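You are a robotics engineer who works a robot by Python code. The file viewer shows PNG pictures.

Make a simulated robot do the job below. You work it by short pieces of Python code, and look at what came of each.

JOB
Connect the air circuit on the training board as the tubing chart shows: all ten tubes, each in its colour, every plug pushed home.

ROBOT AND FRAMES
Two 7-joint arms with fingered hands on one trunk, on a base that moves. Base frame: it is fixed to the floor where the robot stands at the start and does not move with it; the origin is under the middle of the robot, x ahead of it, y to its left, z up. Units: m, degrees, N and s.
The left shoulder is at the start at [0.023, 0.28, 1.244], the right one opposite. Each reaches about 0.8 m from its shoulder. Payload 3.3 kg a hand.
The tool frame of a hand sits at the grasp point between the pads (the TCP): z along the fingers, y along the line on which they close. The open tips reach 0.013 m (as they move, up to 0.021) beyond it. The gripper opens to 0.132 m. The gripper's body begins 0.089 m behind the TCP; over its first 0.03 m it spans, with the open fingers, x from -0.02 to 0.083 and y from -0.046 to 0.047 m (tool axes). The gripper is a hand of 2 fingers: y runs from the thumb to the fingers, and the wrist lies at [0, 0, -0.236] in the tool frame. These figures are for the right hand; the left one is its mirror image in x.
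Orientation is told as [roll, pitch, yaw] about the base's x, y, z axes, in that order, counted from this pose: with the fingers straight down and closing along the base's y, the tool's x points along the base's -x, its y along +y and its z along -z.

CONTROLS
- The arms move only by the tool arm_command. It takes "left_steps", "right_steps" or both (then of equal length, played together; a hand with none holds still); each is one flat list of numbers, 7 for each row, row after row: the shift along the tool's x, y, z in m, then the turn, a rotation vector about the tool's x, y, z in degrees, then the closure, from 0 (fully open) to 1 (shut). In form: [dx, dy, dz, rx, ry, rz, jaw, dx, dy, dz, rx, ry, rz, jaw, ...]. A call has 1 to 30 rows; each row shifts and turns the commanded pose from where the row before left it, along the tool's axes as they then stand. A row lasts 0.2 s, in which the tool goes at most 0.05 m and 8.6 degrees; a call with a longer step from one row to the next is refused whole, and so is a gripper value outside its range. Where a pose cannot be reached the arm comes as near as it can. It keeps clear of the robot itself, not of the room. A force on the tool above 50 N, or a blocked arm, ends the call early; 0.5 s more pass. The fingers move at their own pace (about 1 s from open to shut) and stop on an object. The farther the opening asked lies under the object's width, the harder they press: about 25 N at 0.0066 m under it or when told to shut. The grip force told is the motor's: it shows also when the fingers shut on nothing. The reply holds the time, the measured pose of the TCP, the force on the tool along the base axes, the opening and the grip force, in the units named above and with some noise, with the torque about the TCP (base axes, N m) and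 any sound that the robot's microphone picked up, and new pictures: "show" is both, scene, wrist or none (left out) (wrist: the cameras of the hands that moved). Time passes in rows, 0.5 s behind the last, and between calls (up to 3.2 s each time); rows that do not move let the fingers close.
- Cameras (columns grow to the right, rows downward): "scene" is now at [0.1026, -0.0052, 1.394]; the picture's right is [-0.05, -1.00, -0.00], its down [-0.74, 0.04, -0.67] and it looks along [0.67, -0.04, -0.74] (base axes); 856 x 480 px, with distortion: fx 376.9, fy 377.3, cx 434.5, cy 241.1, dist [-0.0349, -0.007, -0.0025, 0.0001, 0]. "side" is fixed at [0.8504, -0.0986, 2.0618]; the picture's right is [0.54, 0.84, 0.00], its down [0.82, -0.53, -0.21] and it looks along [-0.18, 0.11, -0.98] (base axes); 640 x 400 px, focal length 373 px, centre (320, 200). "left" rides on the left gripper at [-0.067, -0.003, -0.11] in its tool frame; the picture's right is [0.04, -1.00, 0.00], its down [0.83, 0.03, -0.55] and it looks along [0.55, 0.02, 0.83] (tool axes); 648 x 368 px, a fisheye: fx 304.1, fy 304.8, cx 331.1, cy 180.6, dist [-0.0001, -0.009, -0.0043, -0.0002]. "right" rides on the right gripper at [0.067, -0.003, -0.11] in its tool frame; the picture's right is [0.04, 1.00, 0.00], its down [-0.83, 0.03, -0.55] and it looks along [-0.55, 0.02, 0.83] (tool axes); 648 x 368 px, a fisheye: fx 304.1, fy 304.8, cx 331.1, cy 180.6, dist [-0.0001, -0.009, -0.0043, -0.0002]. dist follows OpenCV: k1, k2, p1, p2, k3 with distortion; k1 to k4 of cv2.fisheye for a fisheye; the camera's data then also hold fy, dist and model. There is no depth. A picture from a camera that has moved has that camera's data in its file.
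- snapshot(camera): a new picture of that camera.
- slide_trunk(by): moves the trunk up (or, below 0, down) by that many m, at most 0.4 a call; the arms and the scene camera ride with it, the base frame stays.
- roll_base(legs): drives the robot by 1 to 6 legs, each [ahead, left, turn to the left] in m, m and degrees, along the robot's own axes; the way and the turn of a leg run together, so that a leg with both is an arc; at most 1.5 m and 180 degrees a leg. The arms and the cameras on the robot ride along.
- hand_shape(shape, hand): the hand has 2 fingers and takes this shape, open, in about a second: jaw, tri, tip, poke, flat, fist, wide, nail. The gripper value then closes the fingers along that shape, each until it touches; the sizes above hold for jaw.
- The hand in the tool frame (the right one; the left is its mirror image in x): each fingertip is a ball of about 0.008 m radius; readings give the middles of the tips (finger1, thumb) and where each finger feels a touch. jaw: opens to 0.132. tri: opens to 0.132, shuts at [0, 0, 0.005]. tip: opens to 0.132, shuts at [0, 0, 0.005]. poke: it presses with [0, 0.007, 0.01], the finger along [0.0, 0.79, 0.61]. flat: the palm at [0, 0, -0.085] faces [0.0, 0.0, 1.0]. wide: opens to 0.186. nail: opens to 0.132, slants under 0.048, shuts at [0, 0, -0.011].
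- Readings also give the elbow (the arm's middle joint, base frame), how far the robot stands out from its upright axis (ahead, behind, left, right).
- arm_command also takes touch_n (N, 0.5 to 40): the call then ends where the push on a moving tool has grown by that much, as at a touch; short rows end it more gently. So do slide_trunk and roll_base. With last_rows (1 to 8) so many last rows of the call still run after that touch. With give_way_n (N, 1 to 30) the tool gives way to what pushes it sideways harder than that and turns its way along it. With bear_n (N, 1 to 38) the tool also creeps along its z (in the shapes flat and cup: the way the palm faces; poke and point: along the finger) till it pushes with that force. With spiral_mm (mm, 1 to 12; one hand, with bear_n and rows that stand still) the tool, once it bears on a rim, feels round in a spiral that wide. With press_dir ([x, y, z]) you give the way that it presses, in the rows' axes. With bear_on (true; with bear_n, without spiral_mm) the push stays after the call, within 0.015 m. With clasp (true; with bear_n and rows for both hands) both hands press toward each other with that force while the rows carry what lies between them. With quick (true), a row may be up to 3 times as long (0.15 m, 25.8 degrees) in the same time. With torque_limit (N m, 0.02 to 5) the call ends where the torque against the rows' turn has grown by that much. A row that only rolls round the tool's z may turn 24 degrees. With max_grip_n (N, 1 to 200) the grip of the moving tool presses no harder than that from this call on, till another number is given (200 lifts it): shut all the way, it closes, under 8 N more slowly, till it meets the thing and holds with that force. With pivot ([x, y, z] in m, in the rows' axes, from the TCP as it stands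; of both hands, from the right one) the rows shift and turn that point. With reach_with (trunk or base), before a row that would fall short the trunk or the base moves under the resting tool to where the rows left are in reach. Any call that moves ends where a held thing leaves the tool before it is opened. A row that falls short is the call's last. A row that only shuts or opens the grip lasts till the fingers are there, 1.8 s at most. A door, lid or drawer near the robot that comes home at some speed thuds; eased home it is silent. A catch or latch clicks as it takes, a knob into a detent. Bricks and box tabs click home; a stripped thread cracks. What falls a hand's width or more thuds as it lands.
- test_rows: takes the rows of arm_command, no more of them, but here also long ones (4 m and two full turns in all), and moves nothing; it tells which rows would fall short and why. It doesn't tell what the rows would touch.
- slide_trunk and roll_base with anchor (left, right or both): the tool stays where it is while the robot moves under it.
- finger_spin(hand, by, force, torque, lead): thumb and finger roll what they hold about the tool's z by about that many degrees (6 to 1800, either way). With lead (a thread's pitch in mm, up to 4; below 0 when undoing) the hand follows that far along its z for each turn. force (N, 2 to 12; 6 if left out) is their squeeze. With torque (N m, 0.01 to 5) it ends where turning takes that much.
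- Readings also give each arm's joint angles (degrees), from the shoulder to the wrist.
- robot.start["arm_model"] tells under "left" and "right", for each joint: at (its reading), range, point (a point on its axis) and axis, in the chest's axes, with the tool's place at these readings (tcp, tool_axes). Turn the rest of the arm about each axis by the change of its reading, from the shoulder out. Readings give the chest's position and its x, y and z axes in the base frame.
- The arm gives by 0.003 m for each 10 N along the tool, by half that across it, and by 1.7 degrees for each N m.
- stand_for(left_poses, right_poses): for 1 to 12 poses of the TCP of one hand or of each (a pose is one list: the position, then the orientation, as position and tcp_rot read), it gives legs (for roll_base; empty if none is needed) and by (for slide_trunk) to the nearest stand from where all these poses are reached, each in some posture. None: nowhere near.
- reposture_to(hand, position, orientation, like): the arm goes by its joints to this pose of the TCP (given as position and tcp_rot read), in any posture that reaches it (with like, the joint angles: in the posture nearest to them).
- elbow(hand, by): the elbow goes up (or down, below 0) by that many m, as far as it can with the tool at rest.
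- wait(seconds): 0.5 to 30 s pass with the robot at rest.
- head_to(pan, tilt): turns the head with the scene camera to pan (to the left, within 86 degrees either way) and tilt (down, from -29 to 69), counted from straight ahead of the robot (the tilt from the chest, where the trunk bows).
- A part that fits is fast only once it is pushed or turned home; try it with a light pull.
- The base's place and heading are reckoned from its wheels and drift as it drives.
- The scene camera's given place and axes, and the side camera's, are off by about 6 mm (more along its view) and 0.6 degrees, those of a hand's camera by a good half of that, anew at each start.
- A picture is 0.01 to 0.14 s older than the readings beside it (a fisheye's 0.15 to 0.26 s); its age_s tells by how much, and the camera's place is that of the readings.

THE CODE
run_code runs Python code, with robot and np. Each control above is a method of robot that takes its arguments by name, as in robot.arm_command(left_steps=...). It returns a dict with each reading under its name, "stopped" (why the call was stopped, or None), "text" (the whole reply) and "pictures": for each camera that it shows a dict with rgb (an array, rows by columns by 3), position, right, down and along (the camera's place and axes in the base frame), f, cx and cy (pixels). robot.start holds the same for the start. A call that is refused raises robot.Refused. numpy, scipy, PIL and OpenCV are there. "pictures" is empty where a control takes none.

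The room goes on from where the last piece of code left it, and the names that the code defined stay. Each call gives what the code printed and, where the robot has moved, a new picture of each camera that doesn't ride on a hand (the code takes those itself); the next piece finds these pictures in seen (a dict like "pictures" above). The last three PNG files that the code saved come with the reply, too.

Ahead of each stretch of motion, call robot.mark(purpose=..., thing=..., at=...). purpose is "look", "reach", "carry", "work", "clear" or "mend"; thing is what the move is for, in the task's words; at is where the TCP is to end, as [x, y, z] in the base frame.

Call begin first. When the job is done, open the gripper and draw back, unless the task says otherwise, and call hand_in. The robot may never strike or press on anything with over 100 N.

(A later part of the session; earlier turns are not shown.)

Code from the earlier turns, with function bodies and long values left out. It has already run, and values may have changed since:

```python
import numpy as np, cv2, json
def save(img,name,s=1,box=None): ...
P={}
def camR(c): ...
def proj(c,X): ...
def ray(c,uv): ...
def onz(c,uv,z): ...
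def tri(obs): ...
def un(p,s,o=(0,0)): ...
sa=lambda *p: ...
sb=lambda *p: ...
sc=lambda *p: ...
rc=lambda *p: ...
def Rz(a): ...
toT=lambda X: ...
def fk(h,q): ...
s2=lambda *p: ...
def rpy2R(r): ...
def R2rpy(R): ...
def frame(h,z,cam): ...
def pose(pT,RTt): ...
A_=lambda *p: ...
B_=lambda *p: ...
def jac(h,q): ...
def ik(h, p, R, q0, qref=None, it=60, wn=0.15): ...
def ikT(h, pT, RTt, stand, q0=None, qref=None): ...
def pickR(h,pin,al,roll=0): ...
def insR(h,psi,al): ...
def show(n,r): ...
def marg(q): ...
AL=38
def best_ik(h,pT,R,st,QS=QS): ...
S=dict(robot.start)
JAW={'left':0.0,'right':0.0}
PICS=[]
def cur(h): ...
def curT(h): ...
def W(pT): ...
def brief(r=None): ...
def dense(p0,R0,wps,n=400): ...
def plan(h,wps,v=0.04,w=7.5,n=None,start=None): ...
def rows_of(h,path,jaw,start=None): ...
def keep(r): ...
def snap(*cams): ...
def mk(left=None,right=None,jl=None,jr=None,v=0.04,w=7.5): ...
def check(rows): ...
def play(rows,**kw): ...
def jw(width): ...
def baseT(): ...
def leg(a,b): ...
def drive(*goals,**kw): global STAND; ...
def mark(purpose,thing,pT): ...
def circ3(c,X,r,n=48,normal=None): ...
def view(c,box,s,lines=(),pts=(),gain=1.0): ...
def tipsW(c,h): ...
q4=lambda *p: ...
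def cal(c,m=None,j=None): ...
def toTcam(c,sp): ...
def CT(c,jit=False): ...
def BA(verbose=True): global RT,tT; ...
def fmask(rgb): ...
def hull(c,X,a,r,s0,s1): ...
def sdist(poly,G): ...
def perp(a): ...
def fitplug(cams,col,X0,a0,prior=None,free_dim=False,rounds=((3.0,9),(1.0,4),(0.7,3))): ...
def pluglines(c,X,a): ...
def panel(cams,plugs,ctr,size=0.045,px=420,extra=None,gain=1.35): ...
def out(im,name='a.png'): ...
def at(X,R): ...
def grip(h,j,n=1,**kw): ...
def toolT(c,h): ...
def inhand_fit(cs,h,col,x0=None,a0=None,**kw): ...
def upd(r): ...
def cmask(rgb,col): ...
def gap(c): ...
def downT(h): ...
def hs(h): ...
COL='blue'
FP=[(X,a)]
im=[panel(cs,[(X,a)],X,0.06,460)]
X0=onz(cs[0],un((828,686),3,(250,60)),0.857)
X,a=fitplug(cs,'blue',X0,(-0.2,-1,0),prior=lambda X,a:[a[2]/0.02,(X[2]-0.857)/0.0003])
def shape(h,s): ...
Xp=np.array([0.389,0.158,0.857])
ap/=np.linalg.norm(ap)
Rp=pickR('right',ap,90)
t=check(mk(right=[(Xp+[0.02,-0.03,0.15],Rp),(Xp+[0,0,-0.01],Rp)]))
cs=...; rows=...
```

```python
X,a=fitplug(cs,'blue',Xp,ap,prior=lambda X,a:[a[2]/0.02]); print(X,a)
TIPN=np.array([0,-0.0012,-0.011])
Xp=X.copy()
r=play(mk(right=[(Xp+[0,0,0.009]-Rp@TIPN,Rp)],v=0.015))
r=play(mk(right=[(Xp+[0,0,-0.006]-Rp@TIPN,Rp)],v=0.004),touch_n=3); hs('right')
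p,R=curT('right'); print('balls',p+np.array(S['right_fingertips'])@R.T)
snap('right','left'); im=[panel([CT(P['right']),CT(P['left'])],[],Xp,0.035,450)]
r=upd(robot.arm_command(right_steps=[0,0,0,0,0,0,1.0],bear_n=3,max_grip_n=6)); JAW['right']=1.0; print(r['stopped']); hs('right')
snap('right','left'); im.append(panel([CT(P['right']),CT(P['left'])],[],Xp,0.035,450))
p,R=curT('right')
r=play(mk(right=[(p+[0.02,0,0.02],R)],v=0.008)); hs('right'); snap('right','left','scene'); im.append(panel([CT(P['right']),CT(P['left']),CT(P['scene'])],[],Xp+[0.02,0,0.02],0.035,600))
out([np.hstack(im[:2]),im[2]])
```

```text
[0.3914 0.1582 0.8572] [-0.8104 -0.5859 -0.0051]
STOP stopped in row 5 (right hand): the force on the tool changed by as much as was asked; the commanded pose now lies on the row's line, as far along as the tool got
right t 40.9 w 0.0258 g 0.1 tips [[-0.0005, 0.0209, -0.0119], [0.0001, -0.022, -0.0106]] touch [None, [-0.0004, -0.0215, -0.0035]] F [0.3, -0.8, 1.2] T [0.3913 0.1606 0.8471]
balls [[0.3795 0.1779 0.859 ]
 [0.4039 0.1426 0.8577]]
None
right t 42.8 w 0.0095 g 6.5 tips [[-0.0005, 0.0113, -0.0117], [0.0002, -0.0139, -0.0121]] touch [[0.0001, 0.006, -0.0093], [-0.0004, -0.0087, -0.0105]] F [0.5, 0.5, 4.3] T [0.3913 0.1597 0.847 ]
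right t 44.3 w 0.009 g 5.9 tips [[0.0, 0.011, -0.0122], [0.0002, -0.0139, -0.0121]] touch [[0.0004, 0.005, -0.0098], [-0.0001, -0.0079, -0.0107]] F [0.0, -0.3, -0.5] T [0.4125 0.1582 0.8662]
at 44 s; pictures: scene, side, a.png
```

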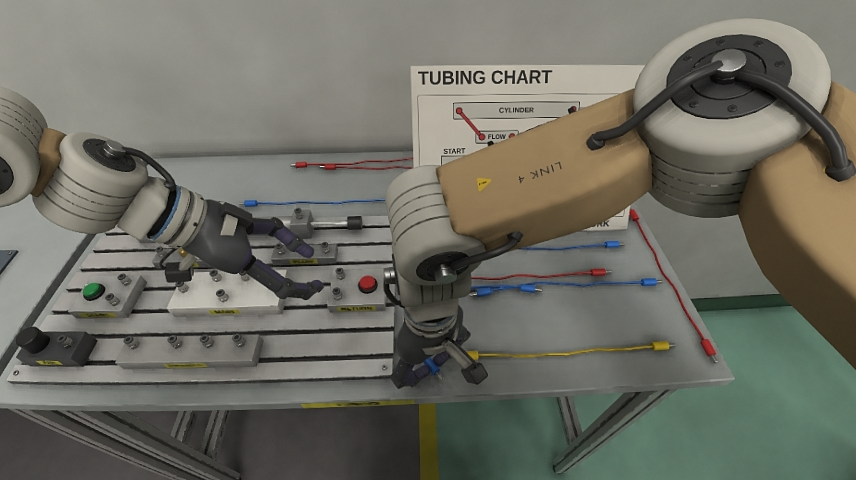

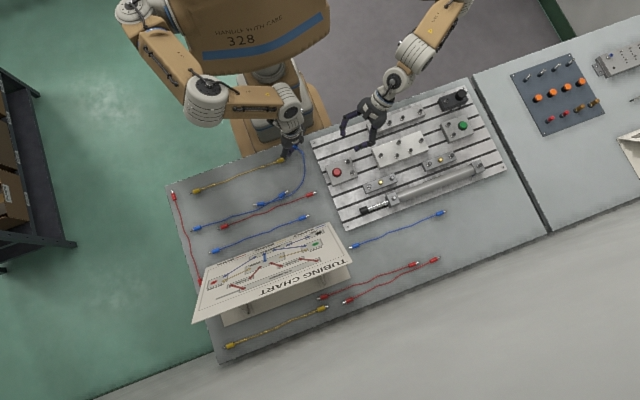

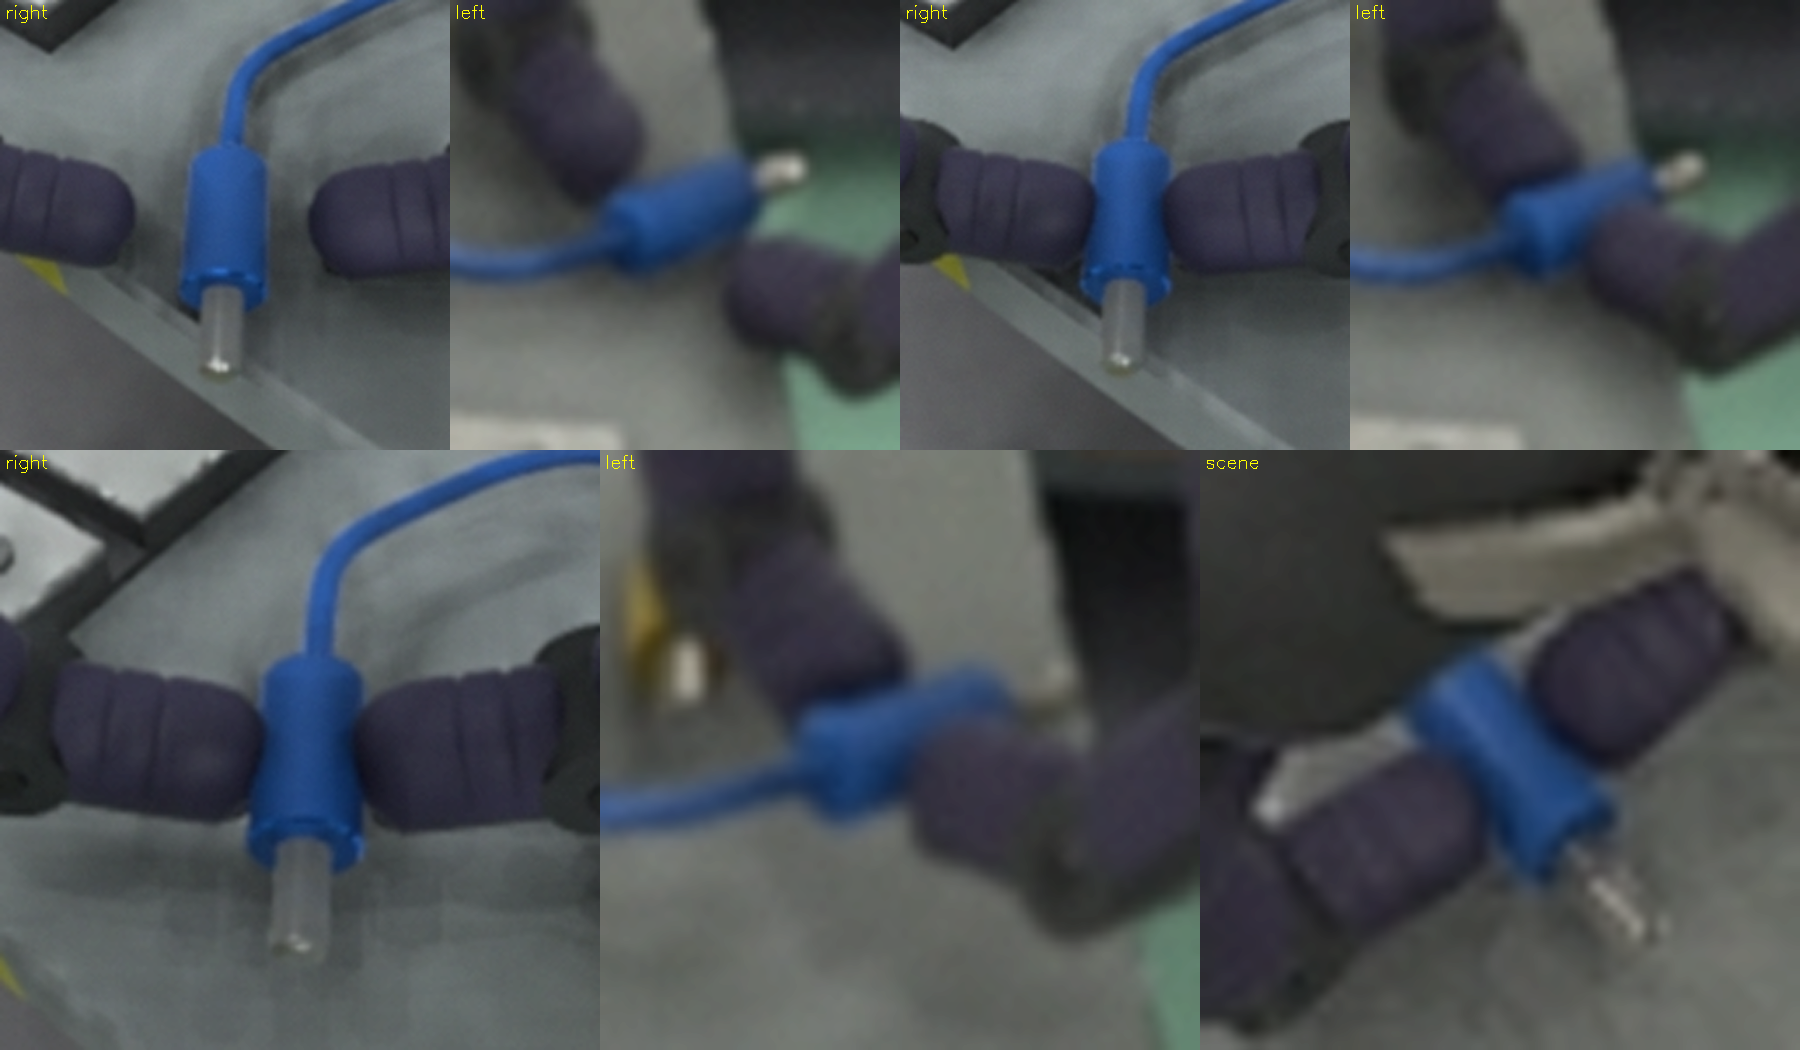

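```python
r=grip('right',1.0,max_grip_n=14); hs('right')
mark('carry','blue tube',(0.47,0.01,1.16))
r=play(mk(right=[((0.455,0.08,0.96),insR('right',33,0.1)),((0.47,0.03,1.06),insR('right',35,10))],v=0.025,w=5)); hs('right')
snap('right','left','scene','side')
p,R=curT('right')
out(panel([CT(P['right']),CT(P['left']),CT(P['scene'])],[],p+R@TIPN,0.035,500)); save(P['left'],'b.png',2)
```

```text
right t 45.0 w 0.0081 g 14.1 tips [[-0.0001, 0.0104, -0.0126], [0.0008, -0.0126, -0.0116]] touch [[-0.0003, 0.0047, -0.0111], [0.0001, -0.0078, -0.0106]] F [-0.15, 0.2, 0.11] T [0.4124 0.1582 0.866 ]
right t 47.9 w 0.0076 g 14.4 tips [[-0.0001, 0.0104, -0.0126], [0.0008, -0.0126, -0.0116]] touch [[0.0005, 0.0045, -0.011], [0.0001, -0.0086, -0.0111]] F [0.5, -0.2, -0.2] T [0.4694 0.0305 1.0584]
at 48 s; pictures: scene, side, a.png, b.png
```

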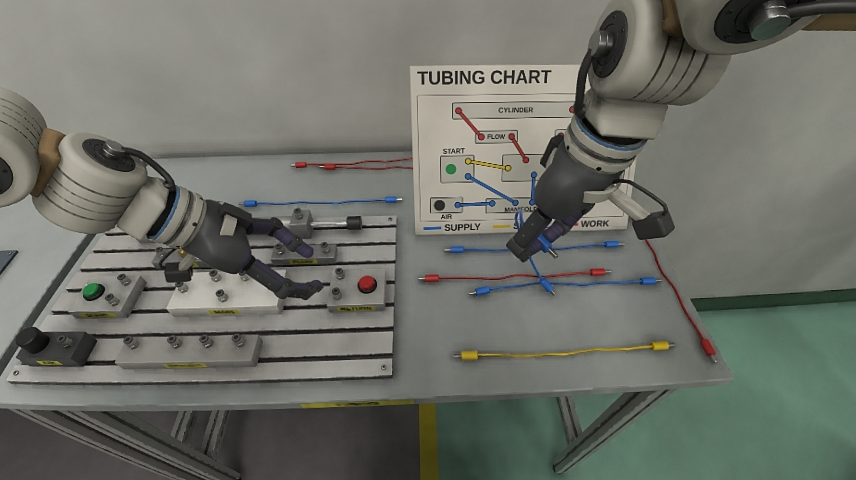

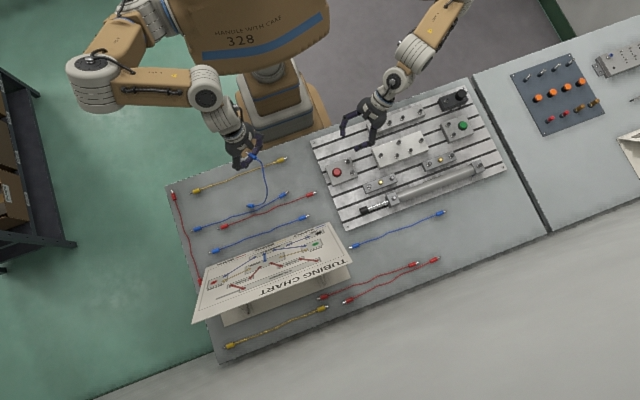

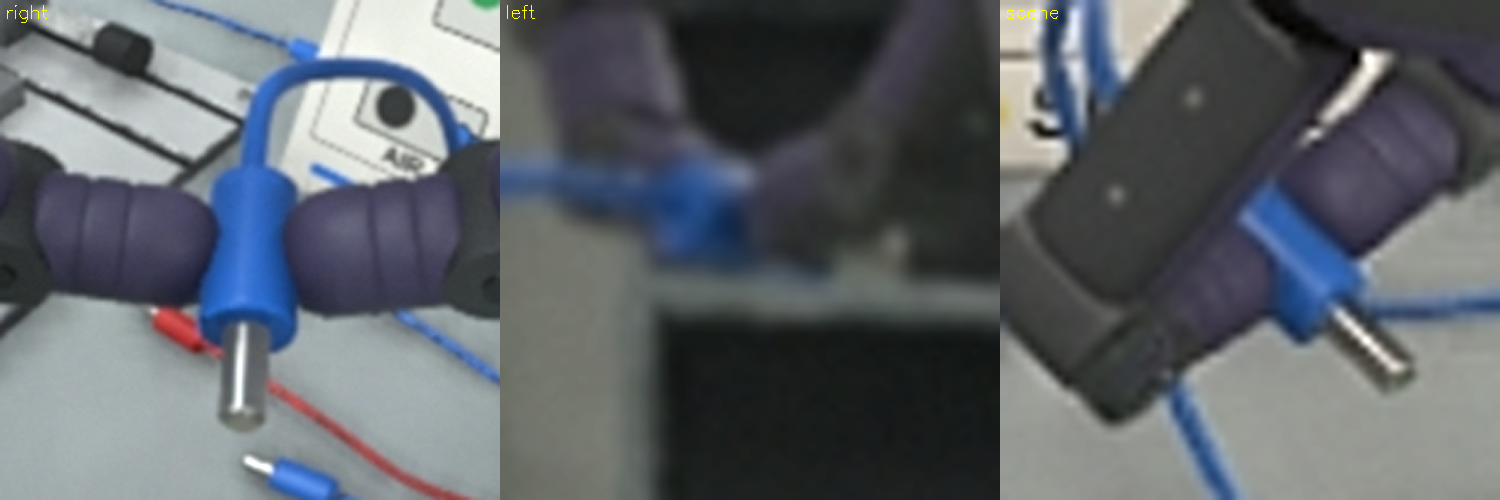

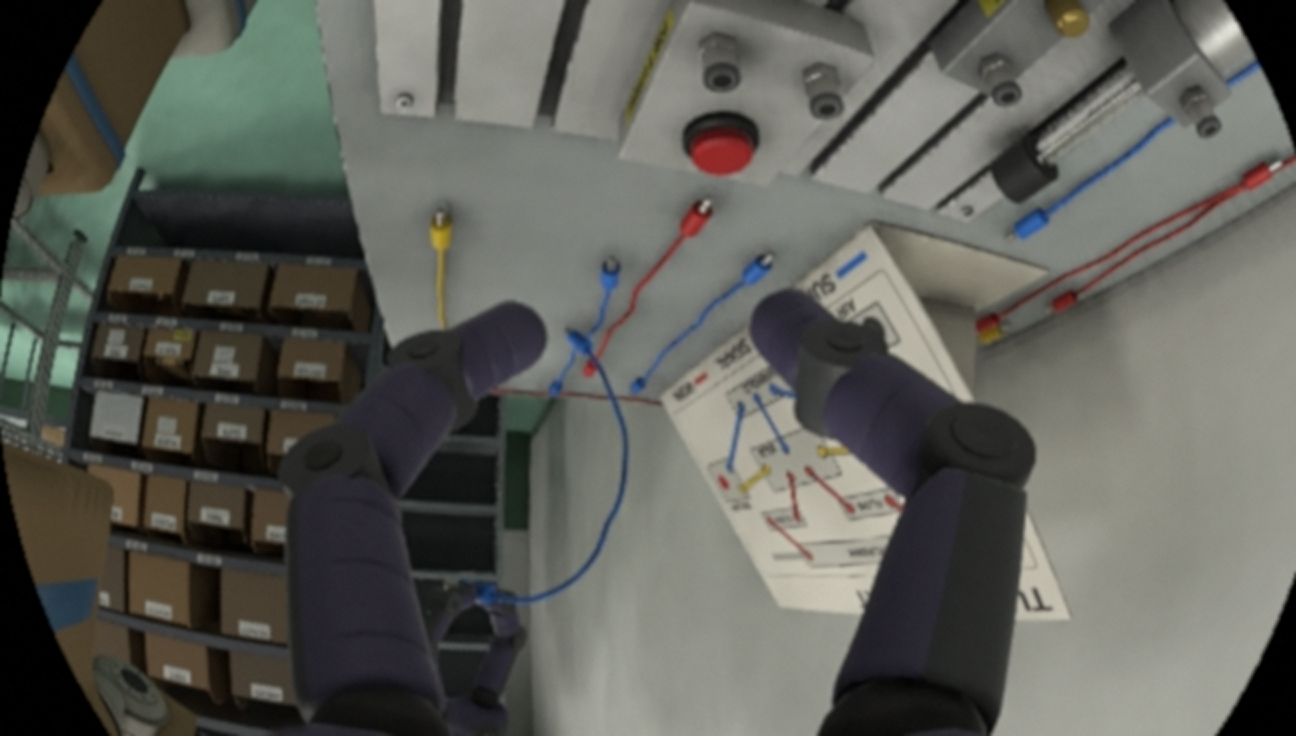

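```python
r=play(mk(right=[((0.475,0.02,1.12),insR('right',40,14)),((0.47,0.015,1.165),insR('right',60,22))],v=0.02,w=4)); hs('right')
snap('right','left','scene','side')
p,R=curT('right')
out(panel([CT(P['right']),CT(P['left']),CT(P['scene'])],[],p+R@TIPN,0.035,500)); save(P['left'],'b.png',2)
```

```text
right t 50.5 w 0.0076 g 14.0 tips [[-0.0001, 0.0104, -0.0126], [0.0008, -0.0126, -0.0116]] touch [[0.0006, 0.0053, -0.0111], [0.0001, -0.008, -0.0116]] F [0.6, -0.4, 0.7] T [0.4712 0.0129 1.1651]
at 52 s; pictures: scene, side, a.png, b.png
```

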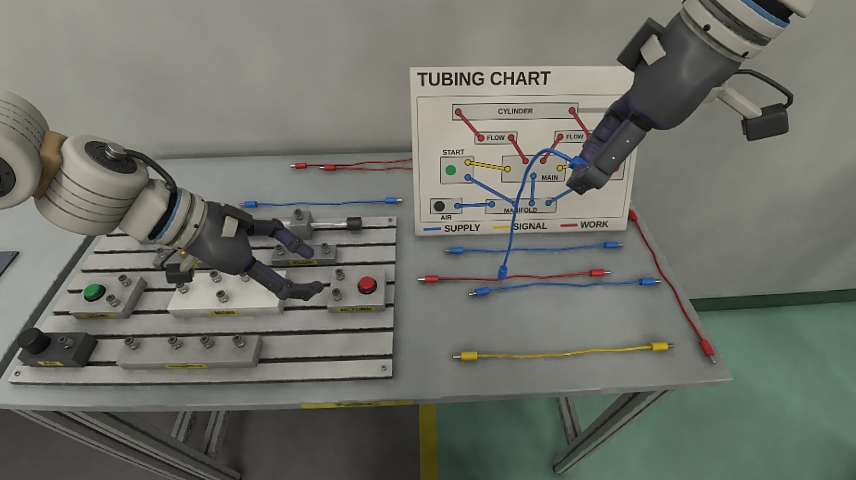

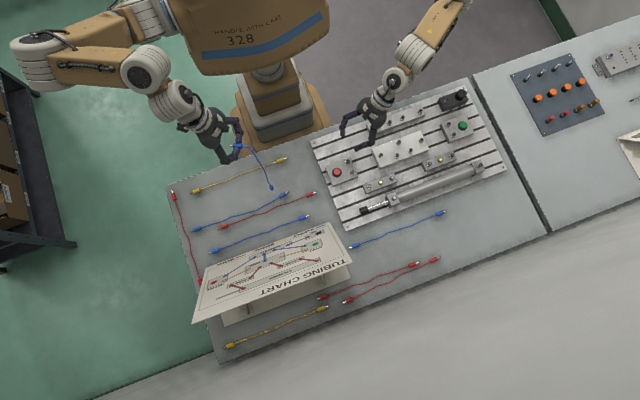

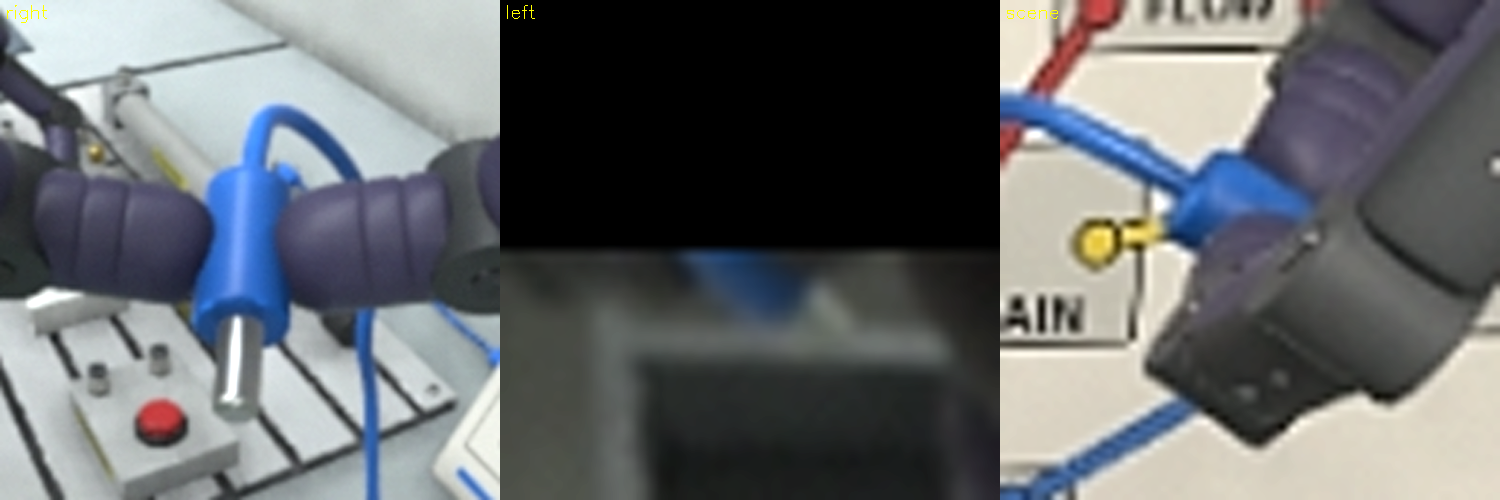

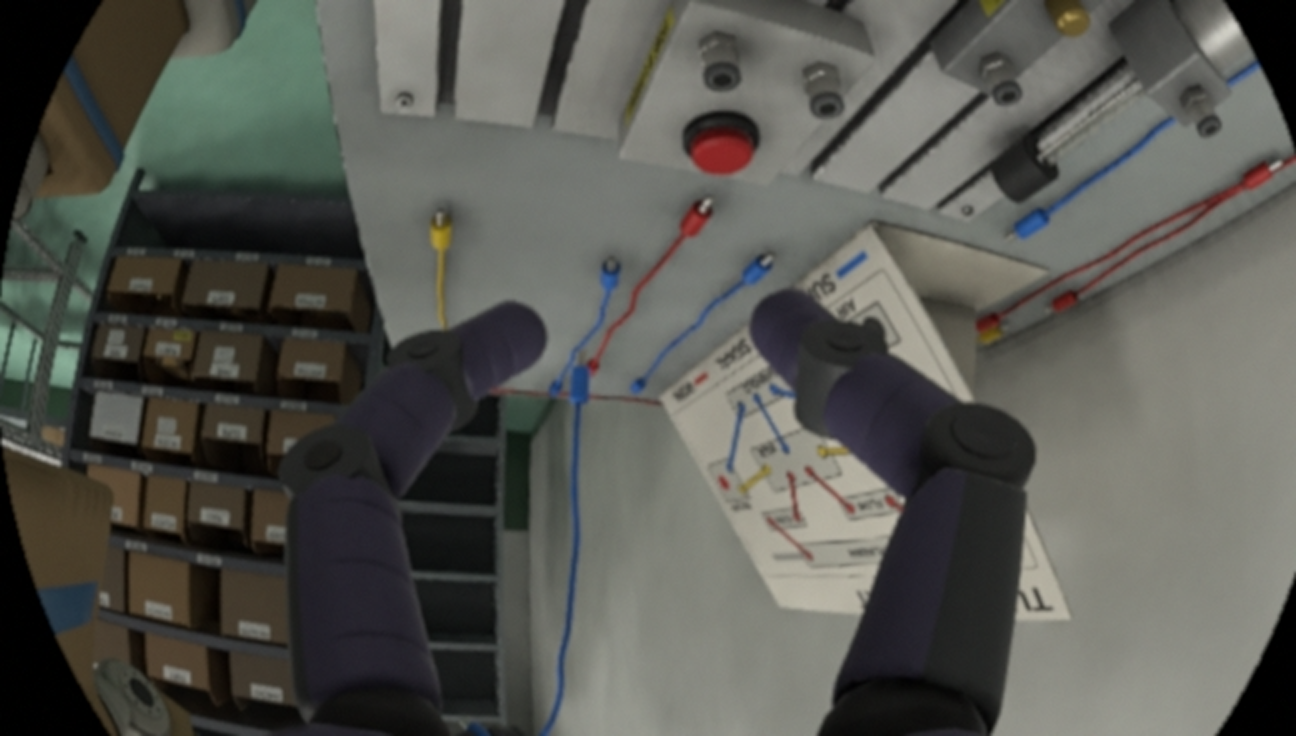

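```python
def cams(*n): return [CT(P[c]) for c in n]
snap('left','scene','side','right'); print(S['time'])
cs=cams('left','scene','side','right')
X0,e=tri([(cs[0],un((580,384),2)),(cs[1],np.array([502,272])),(cs[2],np.array([271,187]))]); print(X0,e)
XB,aB=fitplug(cs[:3],'blue',X0,(0,0,-1)); print(XB,aB)
out(panel(cs,[(XB,aB)],XB,0.04,420))
```

```text
50.5
[0.5339 0.0418 0.9314] [array([-2.2,  0.3]), array([-0.6, -0.4]), array([0.2, 0.7])]
[0.5349 0.0402 0.9291] [ 0.0807 -0.0506 -0.9955]
at 52 s; pictures: a.png
```

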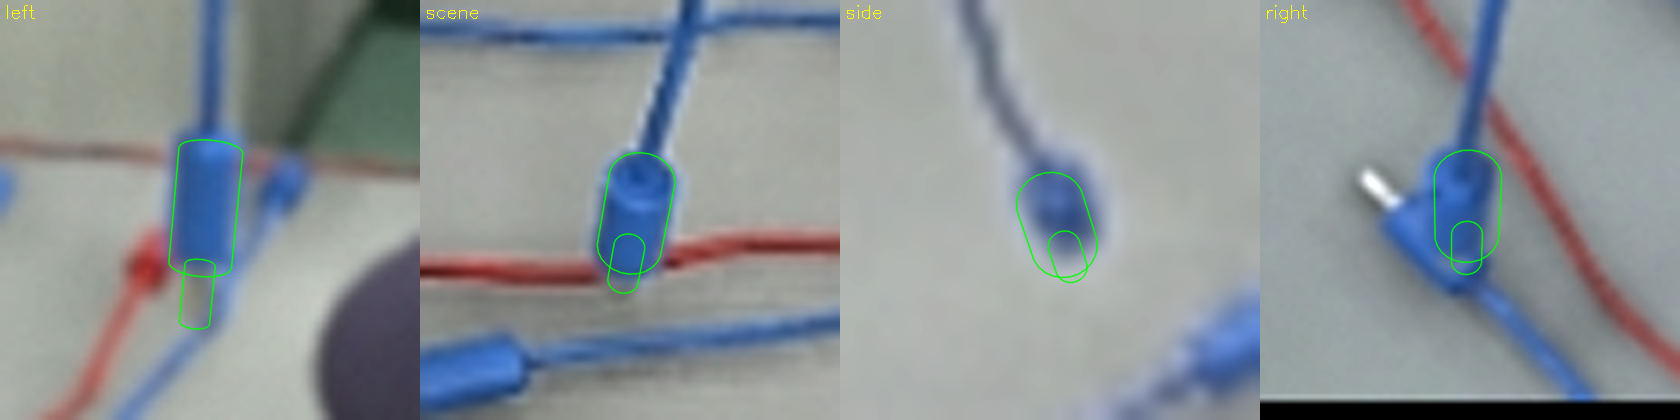

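```python
def airR(h,psi,a,al=AL):
    # tool frame that holds a plug with pin direction a at angle al, heading psi
    a=np.array(a,float)/np.linalg.norm(a); n=np.array([np.cos(np.radians(psi)),np.sin(np.radians(psi)),0]); n=n-a*(n@a); n/=np.linalg.norm(n)
    return frame(h,a*np.cos(np.radians(al))+n*np.sin(np.radians(al)),a),n
XB=np.array([0.534,0.041,0.930]); aB=np.array([0.05,-0.04,-1]); Rl,n=airR('left',-65,aB)
rows=mk(left=[(at(XB-n*0.12+[0,0,0.02],Rl),Rl),(at(XB-n*0.03,Rl),Rl)],jl=[jw(0.044),jw(0.03),jw(0.03)],v=0.035); t=check(rows)
if 'every row' in t['text']:
    mark('reach','free blue plug',at(XB,Rl))
    r=play(rows); hs('left'); hs('right')
    snap('left','scene','side','right'); cs=cams('left','scene','right','side')
    XB,aB=fitplug(cs[:2],'blue',XB,aB); print(XB,aB)
    tp=curT('left')[0]+np.array(S['left_fingertips'])@curT('left')[1].T
    out(panel(cs[:3],[(XB,aB)],XB-n*0.01,0.045,560,extra=lambda c:[circ3(c,t,0.008) for t in tp]))
```

```text
10 rows: every row is in reach
left fingertips at the last pose, as now bent (base frame): [[0.495, -0.053, 0.928], [0.554, -0.04, 0.93]]
left t 54.8 w 0.0299 g 0.1 tips [[-0.0001, 0.0237, 0.0064], [0.0001, -0.0238, 0.0034]] touch None F [-0.6, 0.5, 0.4] T [0.5183 0.0709 0.9309]
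right t 54.8 w 0.0076 g 13.3 tips [[-0.0001, 0.0104, -0.0126], [0.0008, -0.0126, -0.0116]] touch [[-0.0007, 0.0046, -0.0109], [-0.001, -0.0071, -0.0109]] F [-0.1, 0.0, -0.7] T [0.4713 0.0124 1.1659]
[0.5319 0.0386 0.9294] [ 0.0407 -0.0418 -0.9983]
at 55 s; pictures: scene, side, a.png
```

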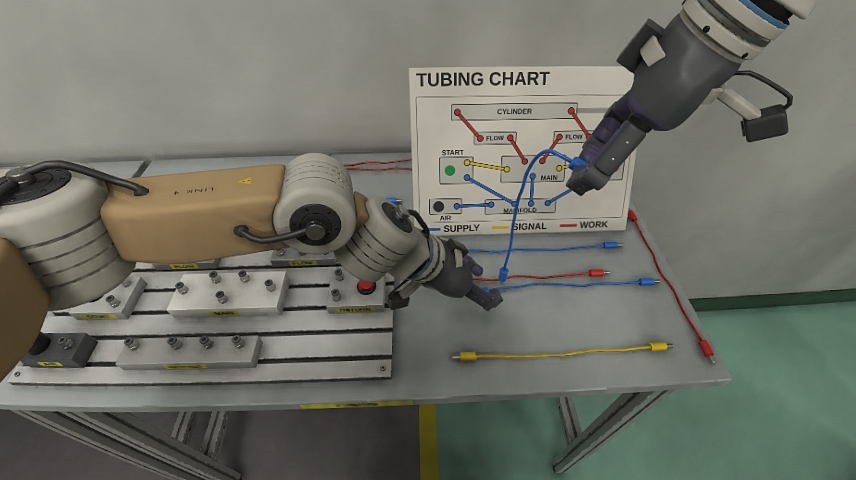

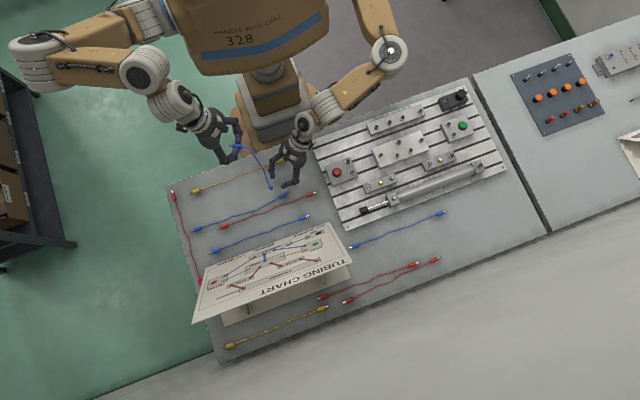

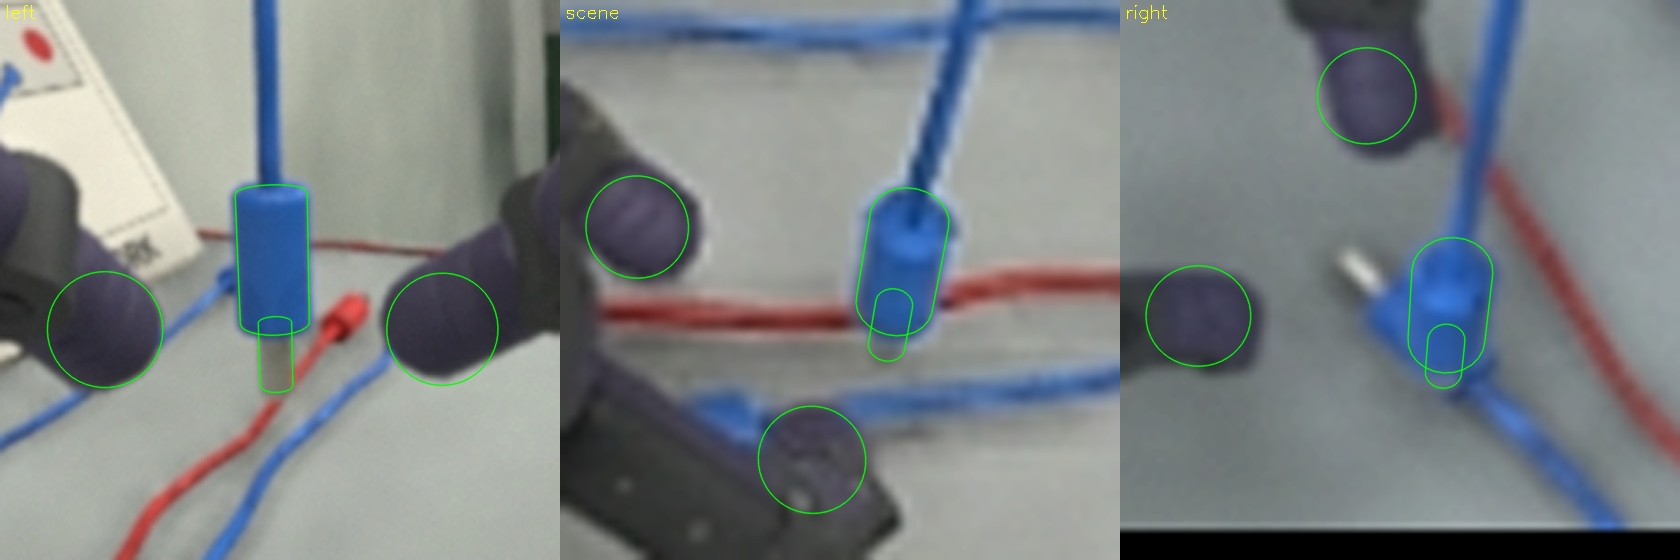

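```python
TIP=np.array([0,-0.0003,0.0045])
def tipx(h):
    tp=curT(h)[0]+np.array(S[h+'_fingertips'])@curT(h)[1].T
    return lambda c:[circ3(c,t,0.008) for t in tp]
def local(h,X,a):
    p,R=curT(h); sgn=1 if h=='right' else -1; xl,al=R.T@(X-p),R.T@a; tp=np.mean(S[h+'_fingertips'],0)
    n=np.cross([0,1.,0],al)*(-sgn); n/=np.linalg.norm(n); n*=np.sign(n[2]); d=xl-tp
    print(h,'plug vs tips mm: out %.1f along %.1f side %.1f | alpha %.1f side %.1f'%(1e3*d@n,1e3*d@al,1e3*d[1],np.degrees(np.arctan2(sgn*al[0],al[2])),np.degrees(np.arcsin(al[1])))); return xl,al
Rl,n=airR('left',-65,aB)
r=play(mk(left=[(at(XB,Rl),Rl)],jl=[jw(0.028),jw(0.022)],v=0.015)); hs('left')
snap('left','scene','side','right'); cs=cams('left','scene','right')
XB,aB=fitplug(cs[:2],'blue',XB,aB); print(XB,aB); local('left',XB,aB)
out(panel(cs[:3],[(XB,aB)],XB,0.035,560,extra=tipx('left')))
```

```text
left t 55.9 w 0.0218 g 0.2 tips [[0.0002, 0.0183, 0.0048], [0.0001, -0.0198, 0.0054]] touch None F [0.6, 0.3, -0.7] T [0.5308 0.0411 0.9331]
[0.532  0.0371 0.9314] [ 0.1118 -0.2587 -0.9595]
left plug vs tips mm: out 1.2 along -1.7 side 1.4 | alpha 24.5 side 1.6
at 56 s; pictures: scene, side, a.png
```

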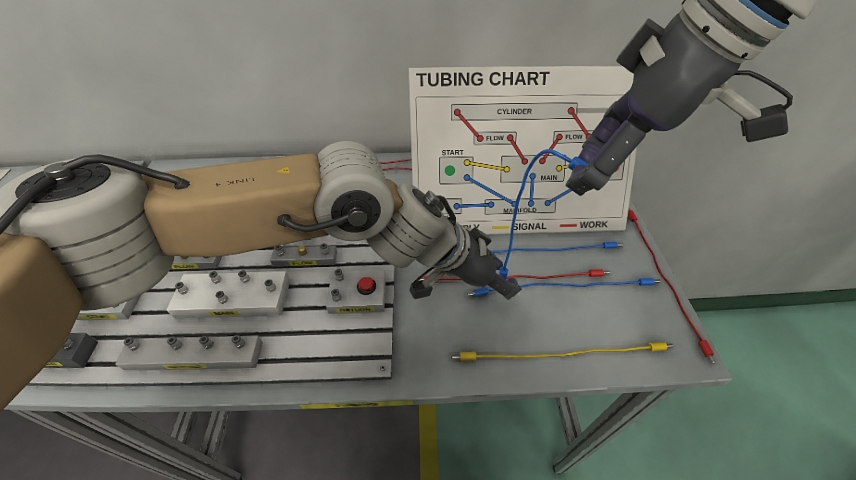

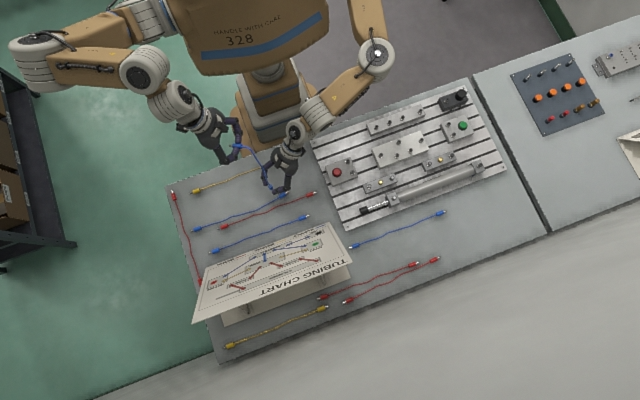

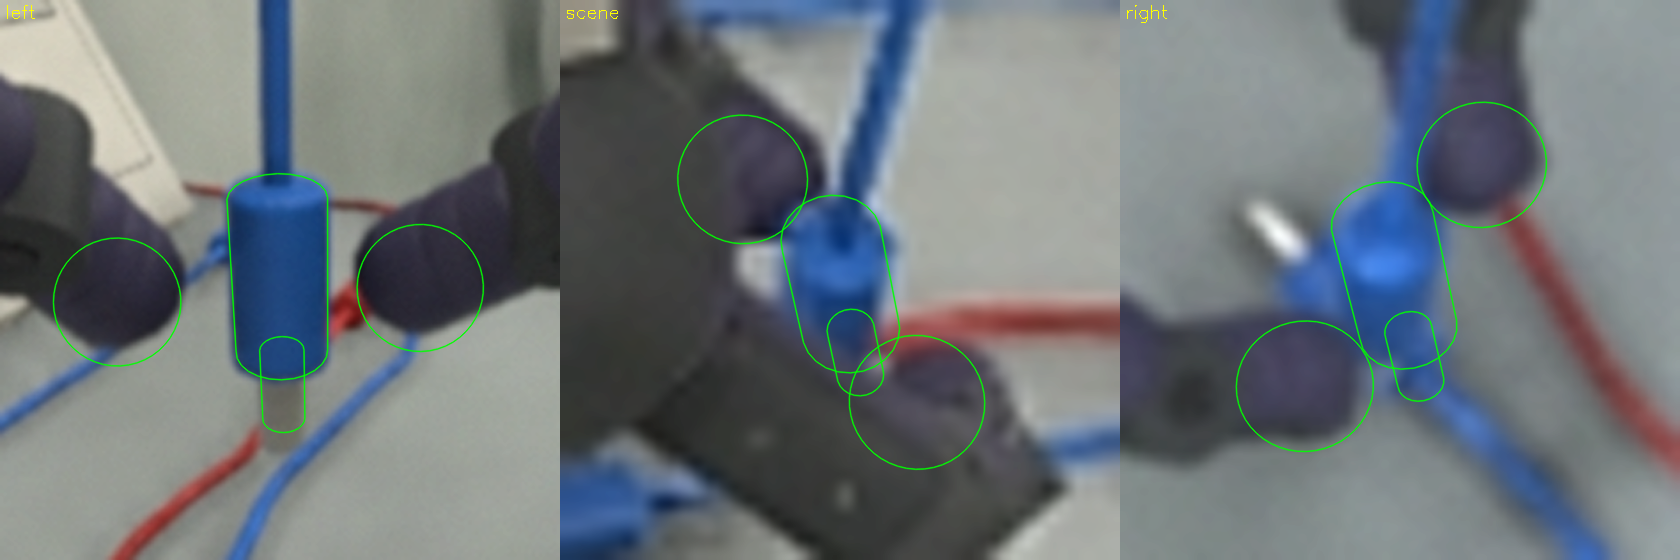

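```python
def touchd(h,n=1):
    sgn=1 if h=='right' else -1; a=np.radians(AL); nn=np.array([-sgn*np.cos(a),0,np.sin(a)])
    t=S.get(h+'_touch'); tp=np.array(S[h+'_fingertips'])
    if not t or any(x is None for x in t): print('touch',t); return
    d=(np.array(t)-tp)@nn; print(h,'touch out mm',(d*1e3).round(1),'tips apart %.1f'%(1e3*(tp[0,1]-tp[1,1])),'w',S[h+'_grip_width'])
r=grip('left',1.0,max_grip_n=16); hs('left'); touchd('left'); hs('right')
snap('left','scene','right'); cs=cams('left','scene','right')
out(panel(cs[:3],[],XB,0.035,560))
```

```text
left t 57.3 w 0.0097 g 16.0 tips [[-0.0005, 0.0113, 0.005], [-0.0001, -0.0113, 0.0038]] touch [[-0.0011, 0.0069, 0.0037], [-0.0014, -0.0054, 0.0032]] F [-0.21, 0.08, -0.27] T [0.531  0.0416 0.9333]
left touch out mm [-1.3 -1.4] tips apart 22.6 w 0.0097
right t 57.3 w 0.0076 g 14.0 tips [[-0.0001, 0.0104, -0.0126], [0.0008, -0.0126, -0.0116]] touch [[-0.0007, 0.0045, -0.0105], [0.0004, -0.0077, -0.0106]] F [-0.23, 0.08, -0.04] T [0.4712 0.0125 1.166 ]
at 57 s; pictures: scene, side, a.png
```

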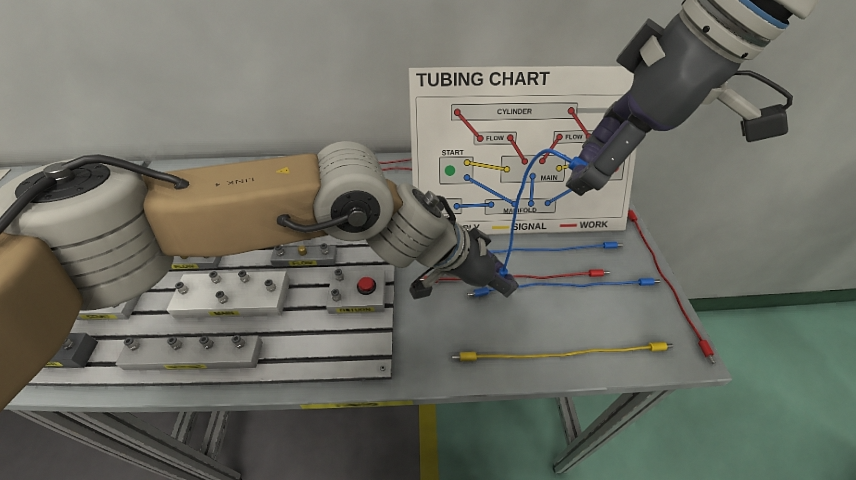

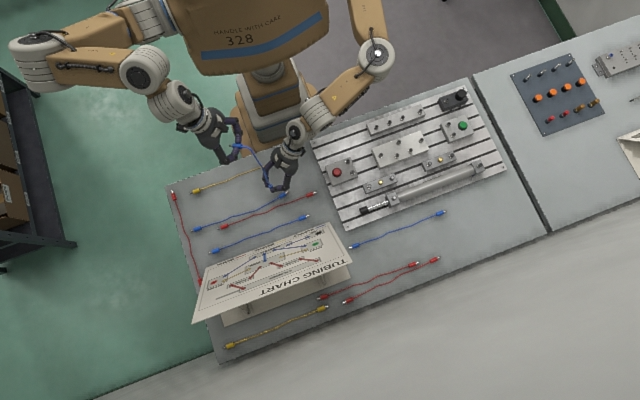

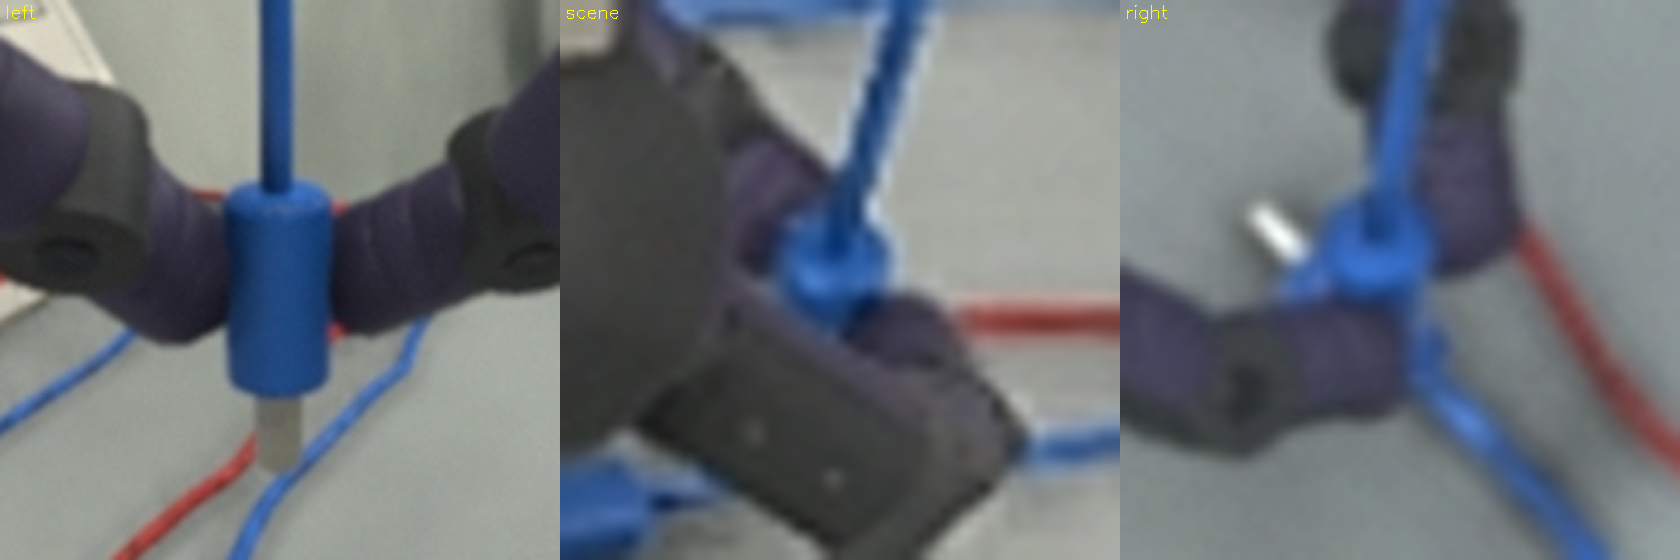

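```python
def plugpts(c,X,a):
    return None
ids=[p['id'] for p in PICS if p['cam']=='left'][-3:]; print(ids)
ims=[]
for i in ids:
    c=CT(PICS[i]); p,R=toolT(PICS[i],'left')
    X,a=fitplug([c],'blue',np.array([0.532,0.0386,0.9294]),np.array([0.04,-0.04,-1]),rounds=((2.0,6),(1.0,4),(0.7,3),(0.7,3))); print(X,a,(R.T@(X-p)*1e3).round(1),np.degrees(np.arctan2(-(R.T@a)[0],(R.T@a)[2])))
    uv=proj(c,X)[0]; ims.append(view(c,(uv[0]-25,uv[1]-60,uv[0]+25,uv[1]+40),10,pluglines(c,X,a),gain=1.8)[::-1,::-1])
out(np.hstack([cv2.resize(i,(500,1000)) for i in ims]))
for k in range(3):
    upd(robot.wait(seconds=0.5)); touchd('left')
```

```text
[68, 72, 76]
[0.5311 0.0406 0.9298] [ 0.0924 -0.1761 -0.98  ] [24.   1.3 22.5] 29.861140487968832
[0.5325 0.0357 0.9309] [ 0.0982 -0.2179 -0.971 ] [2.8 0.7 5.3] 27.08039883623392
[0.5293 0.0438 0.9322] [ 0.1538 -0.2831 -0.9467] [-2.7  0.7 -0.9] 22.25611148635746
left touch out mm [-1.  -1.9] tips apart 22.6 w 0.0097
left touch out mm [-1.4 -1.7] tips apart 22.6 w 0.0097
left touch out mm [-0.9 -1.3] tips apart 22.6 w 0.0097
at 59 s; pictures: scene, side, a.png
```

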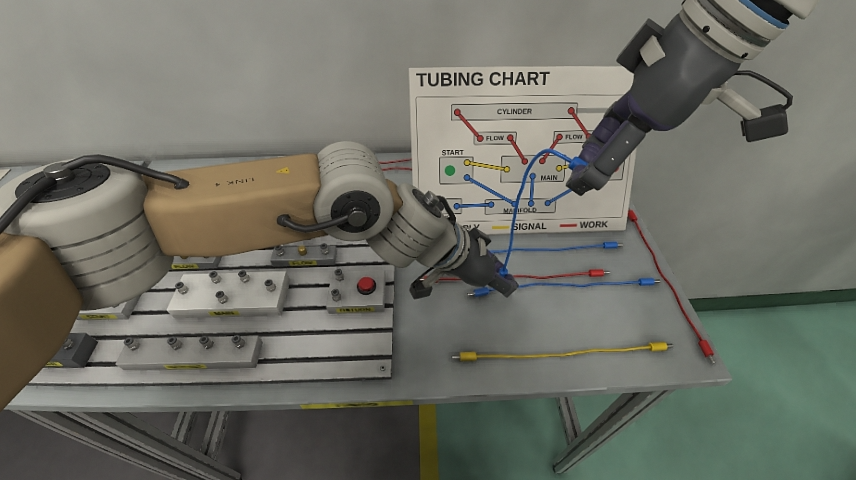

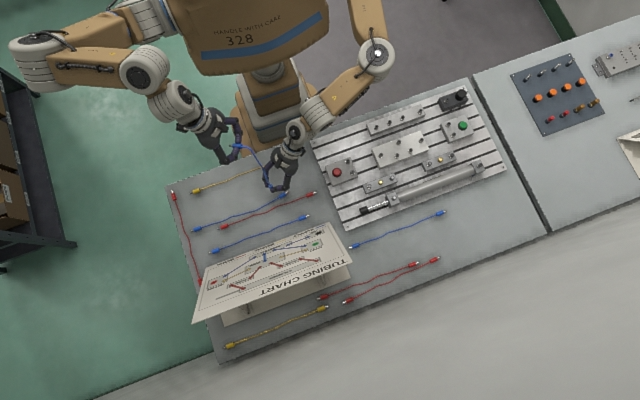

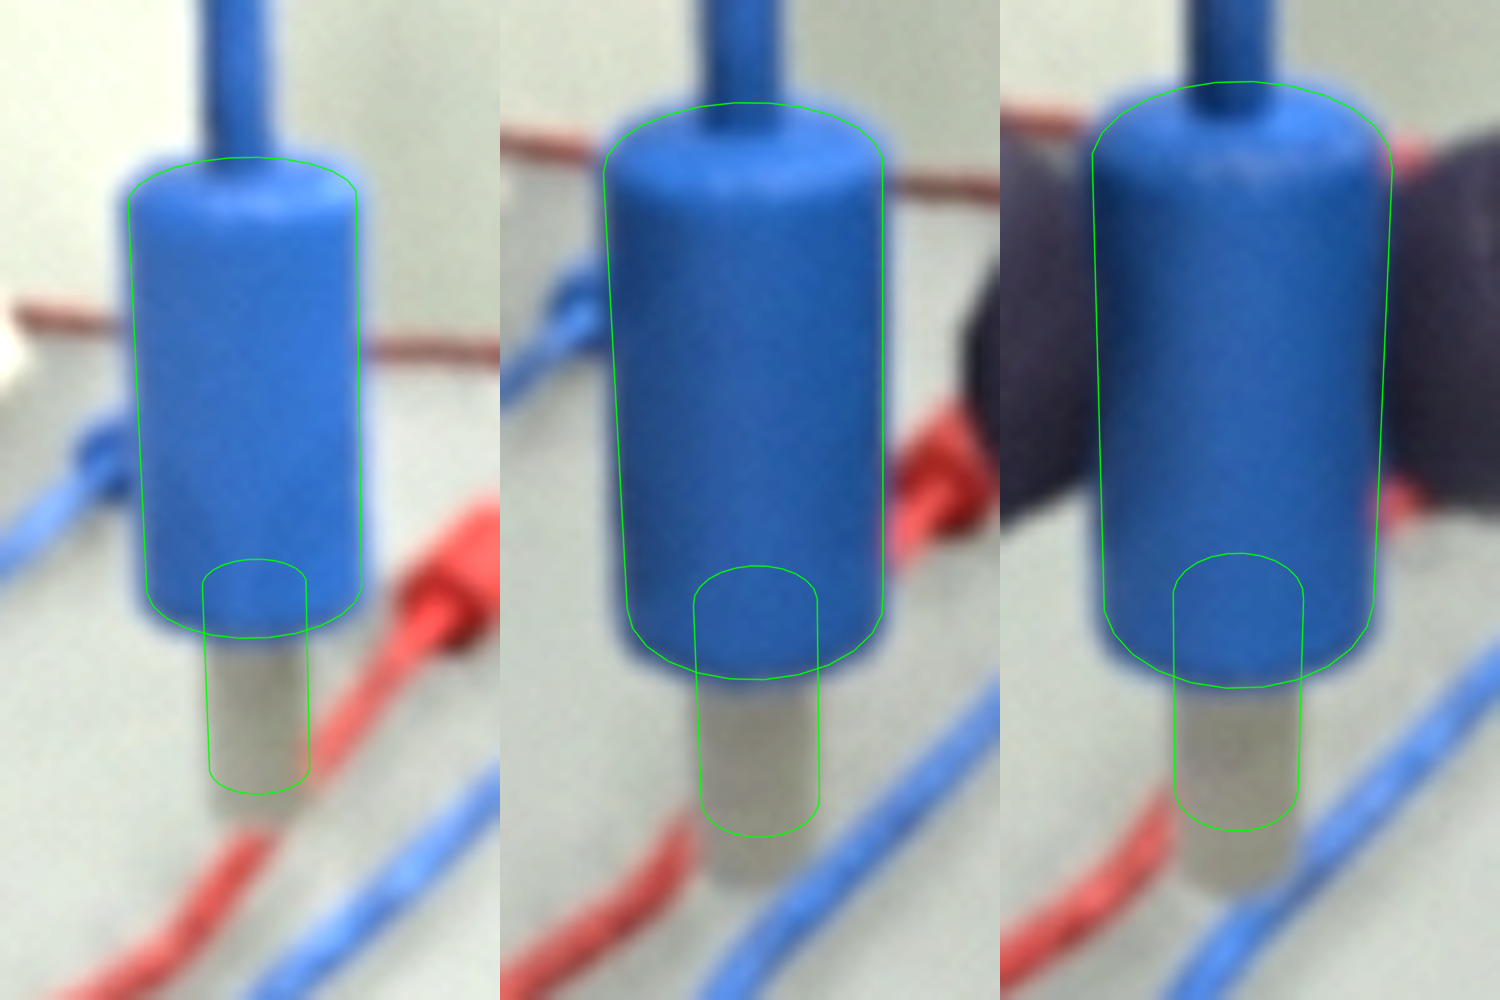

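```python
NL=0.013
def settle(): upd(robot.wait(seconds=0.5))
def waist(h):
    return cmask(cv2.GaussianBlur(P[h]['rgb'].astype(np.float32),(0,0),0.6),COL)[150:180,300:360].sum(1).min()
mark('mend','free blue plug',curT('left')[0]-n*0.0025)
r=grip('left',jw(0.02))
p,R=curT('left')
r=play(mk(left=[(p-n*0.0027,R)])); settle(); snap('left','right','scene'); im=[panel(cams('left','right','scene'),[],XB,0.03,450,extra=tipx('left'))]
r=grip('left',1.0,max_grip_n=16); hs('left'); touchd('left')
snap('left','right','scene'); print(waist('left')); im.append(panel(cams('left','right','scene'),[],XB,0.03,450)); out(im)
```

```text
left t 62.3 w 0.0119 g 16.4 tips [[0.0002, 0.0106, 0.0041], [-0.0006, -0.0126, 0.0039]] touch [[-0.0001, 0.0054, 0.0045], [0.0, -0.0072, 0.0037]] F [0.07, 0.24, -0.12] T [0.5297 0.0428 0.9347]
left touch out mm [0.  0.3] tips apart 23.2 w 0.0119
24.03073036186706
at 62 s; pictures: scene, side, a.png
```

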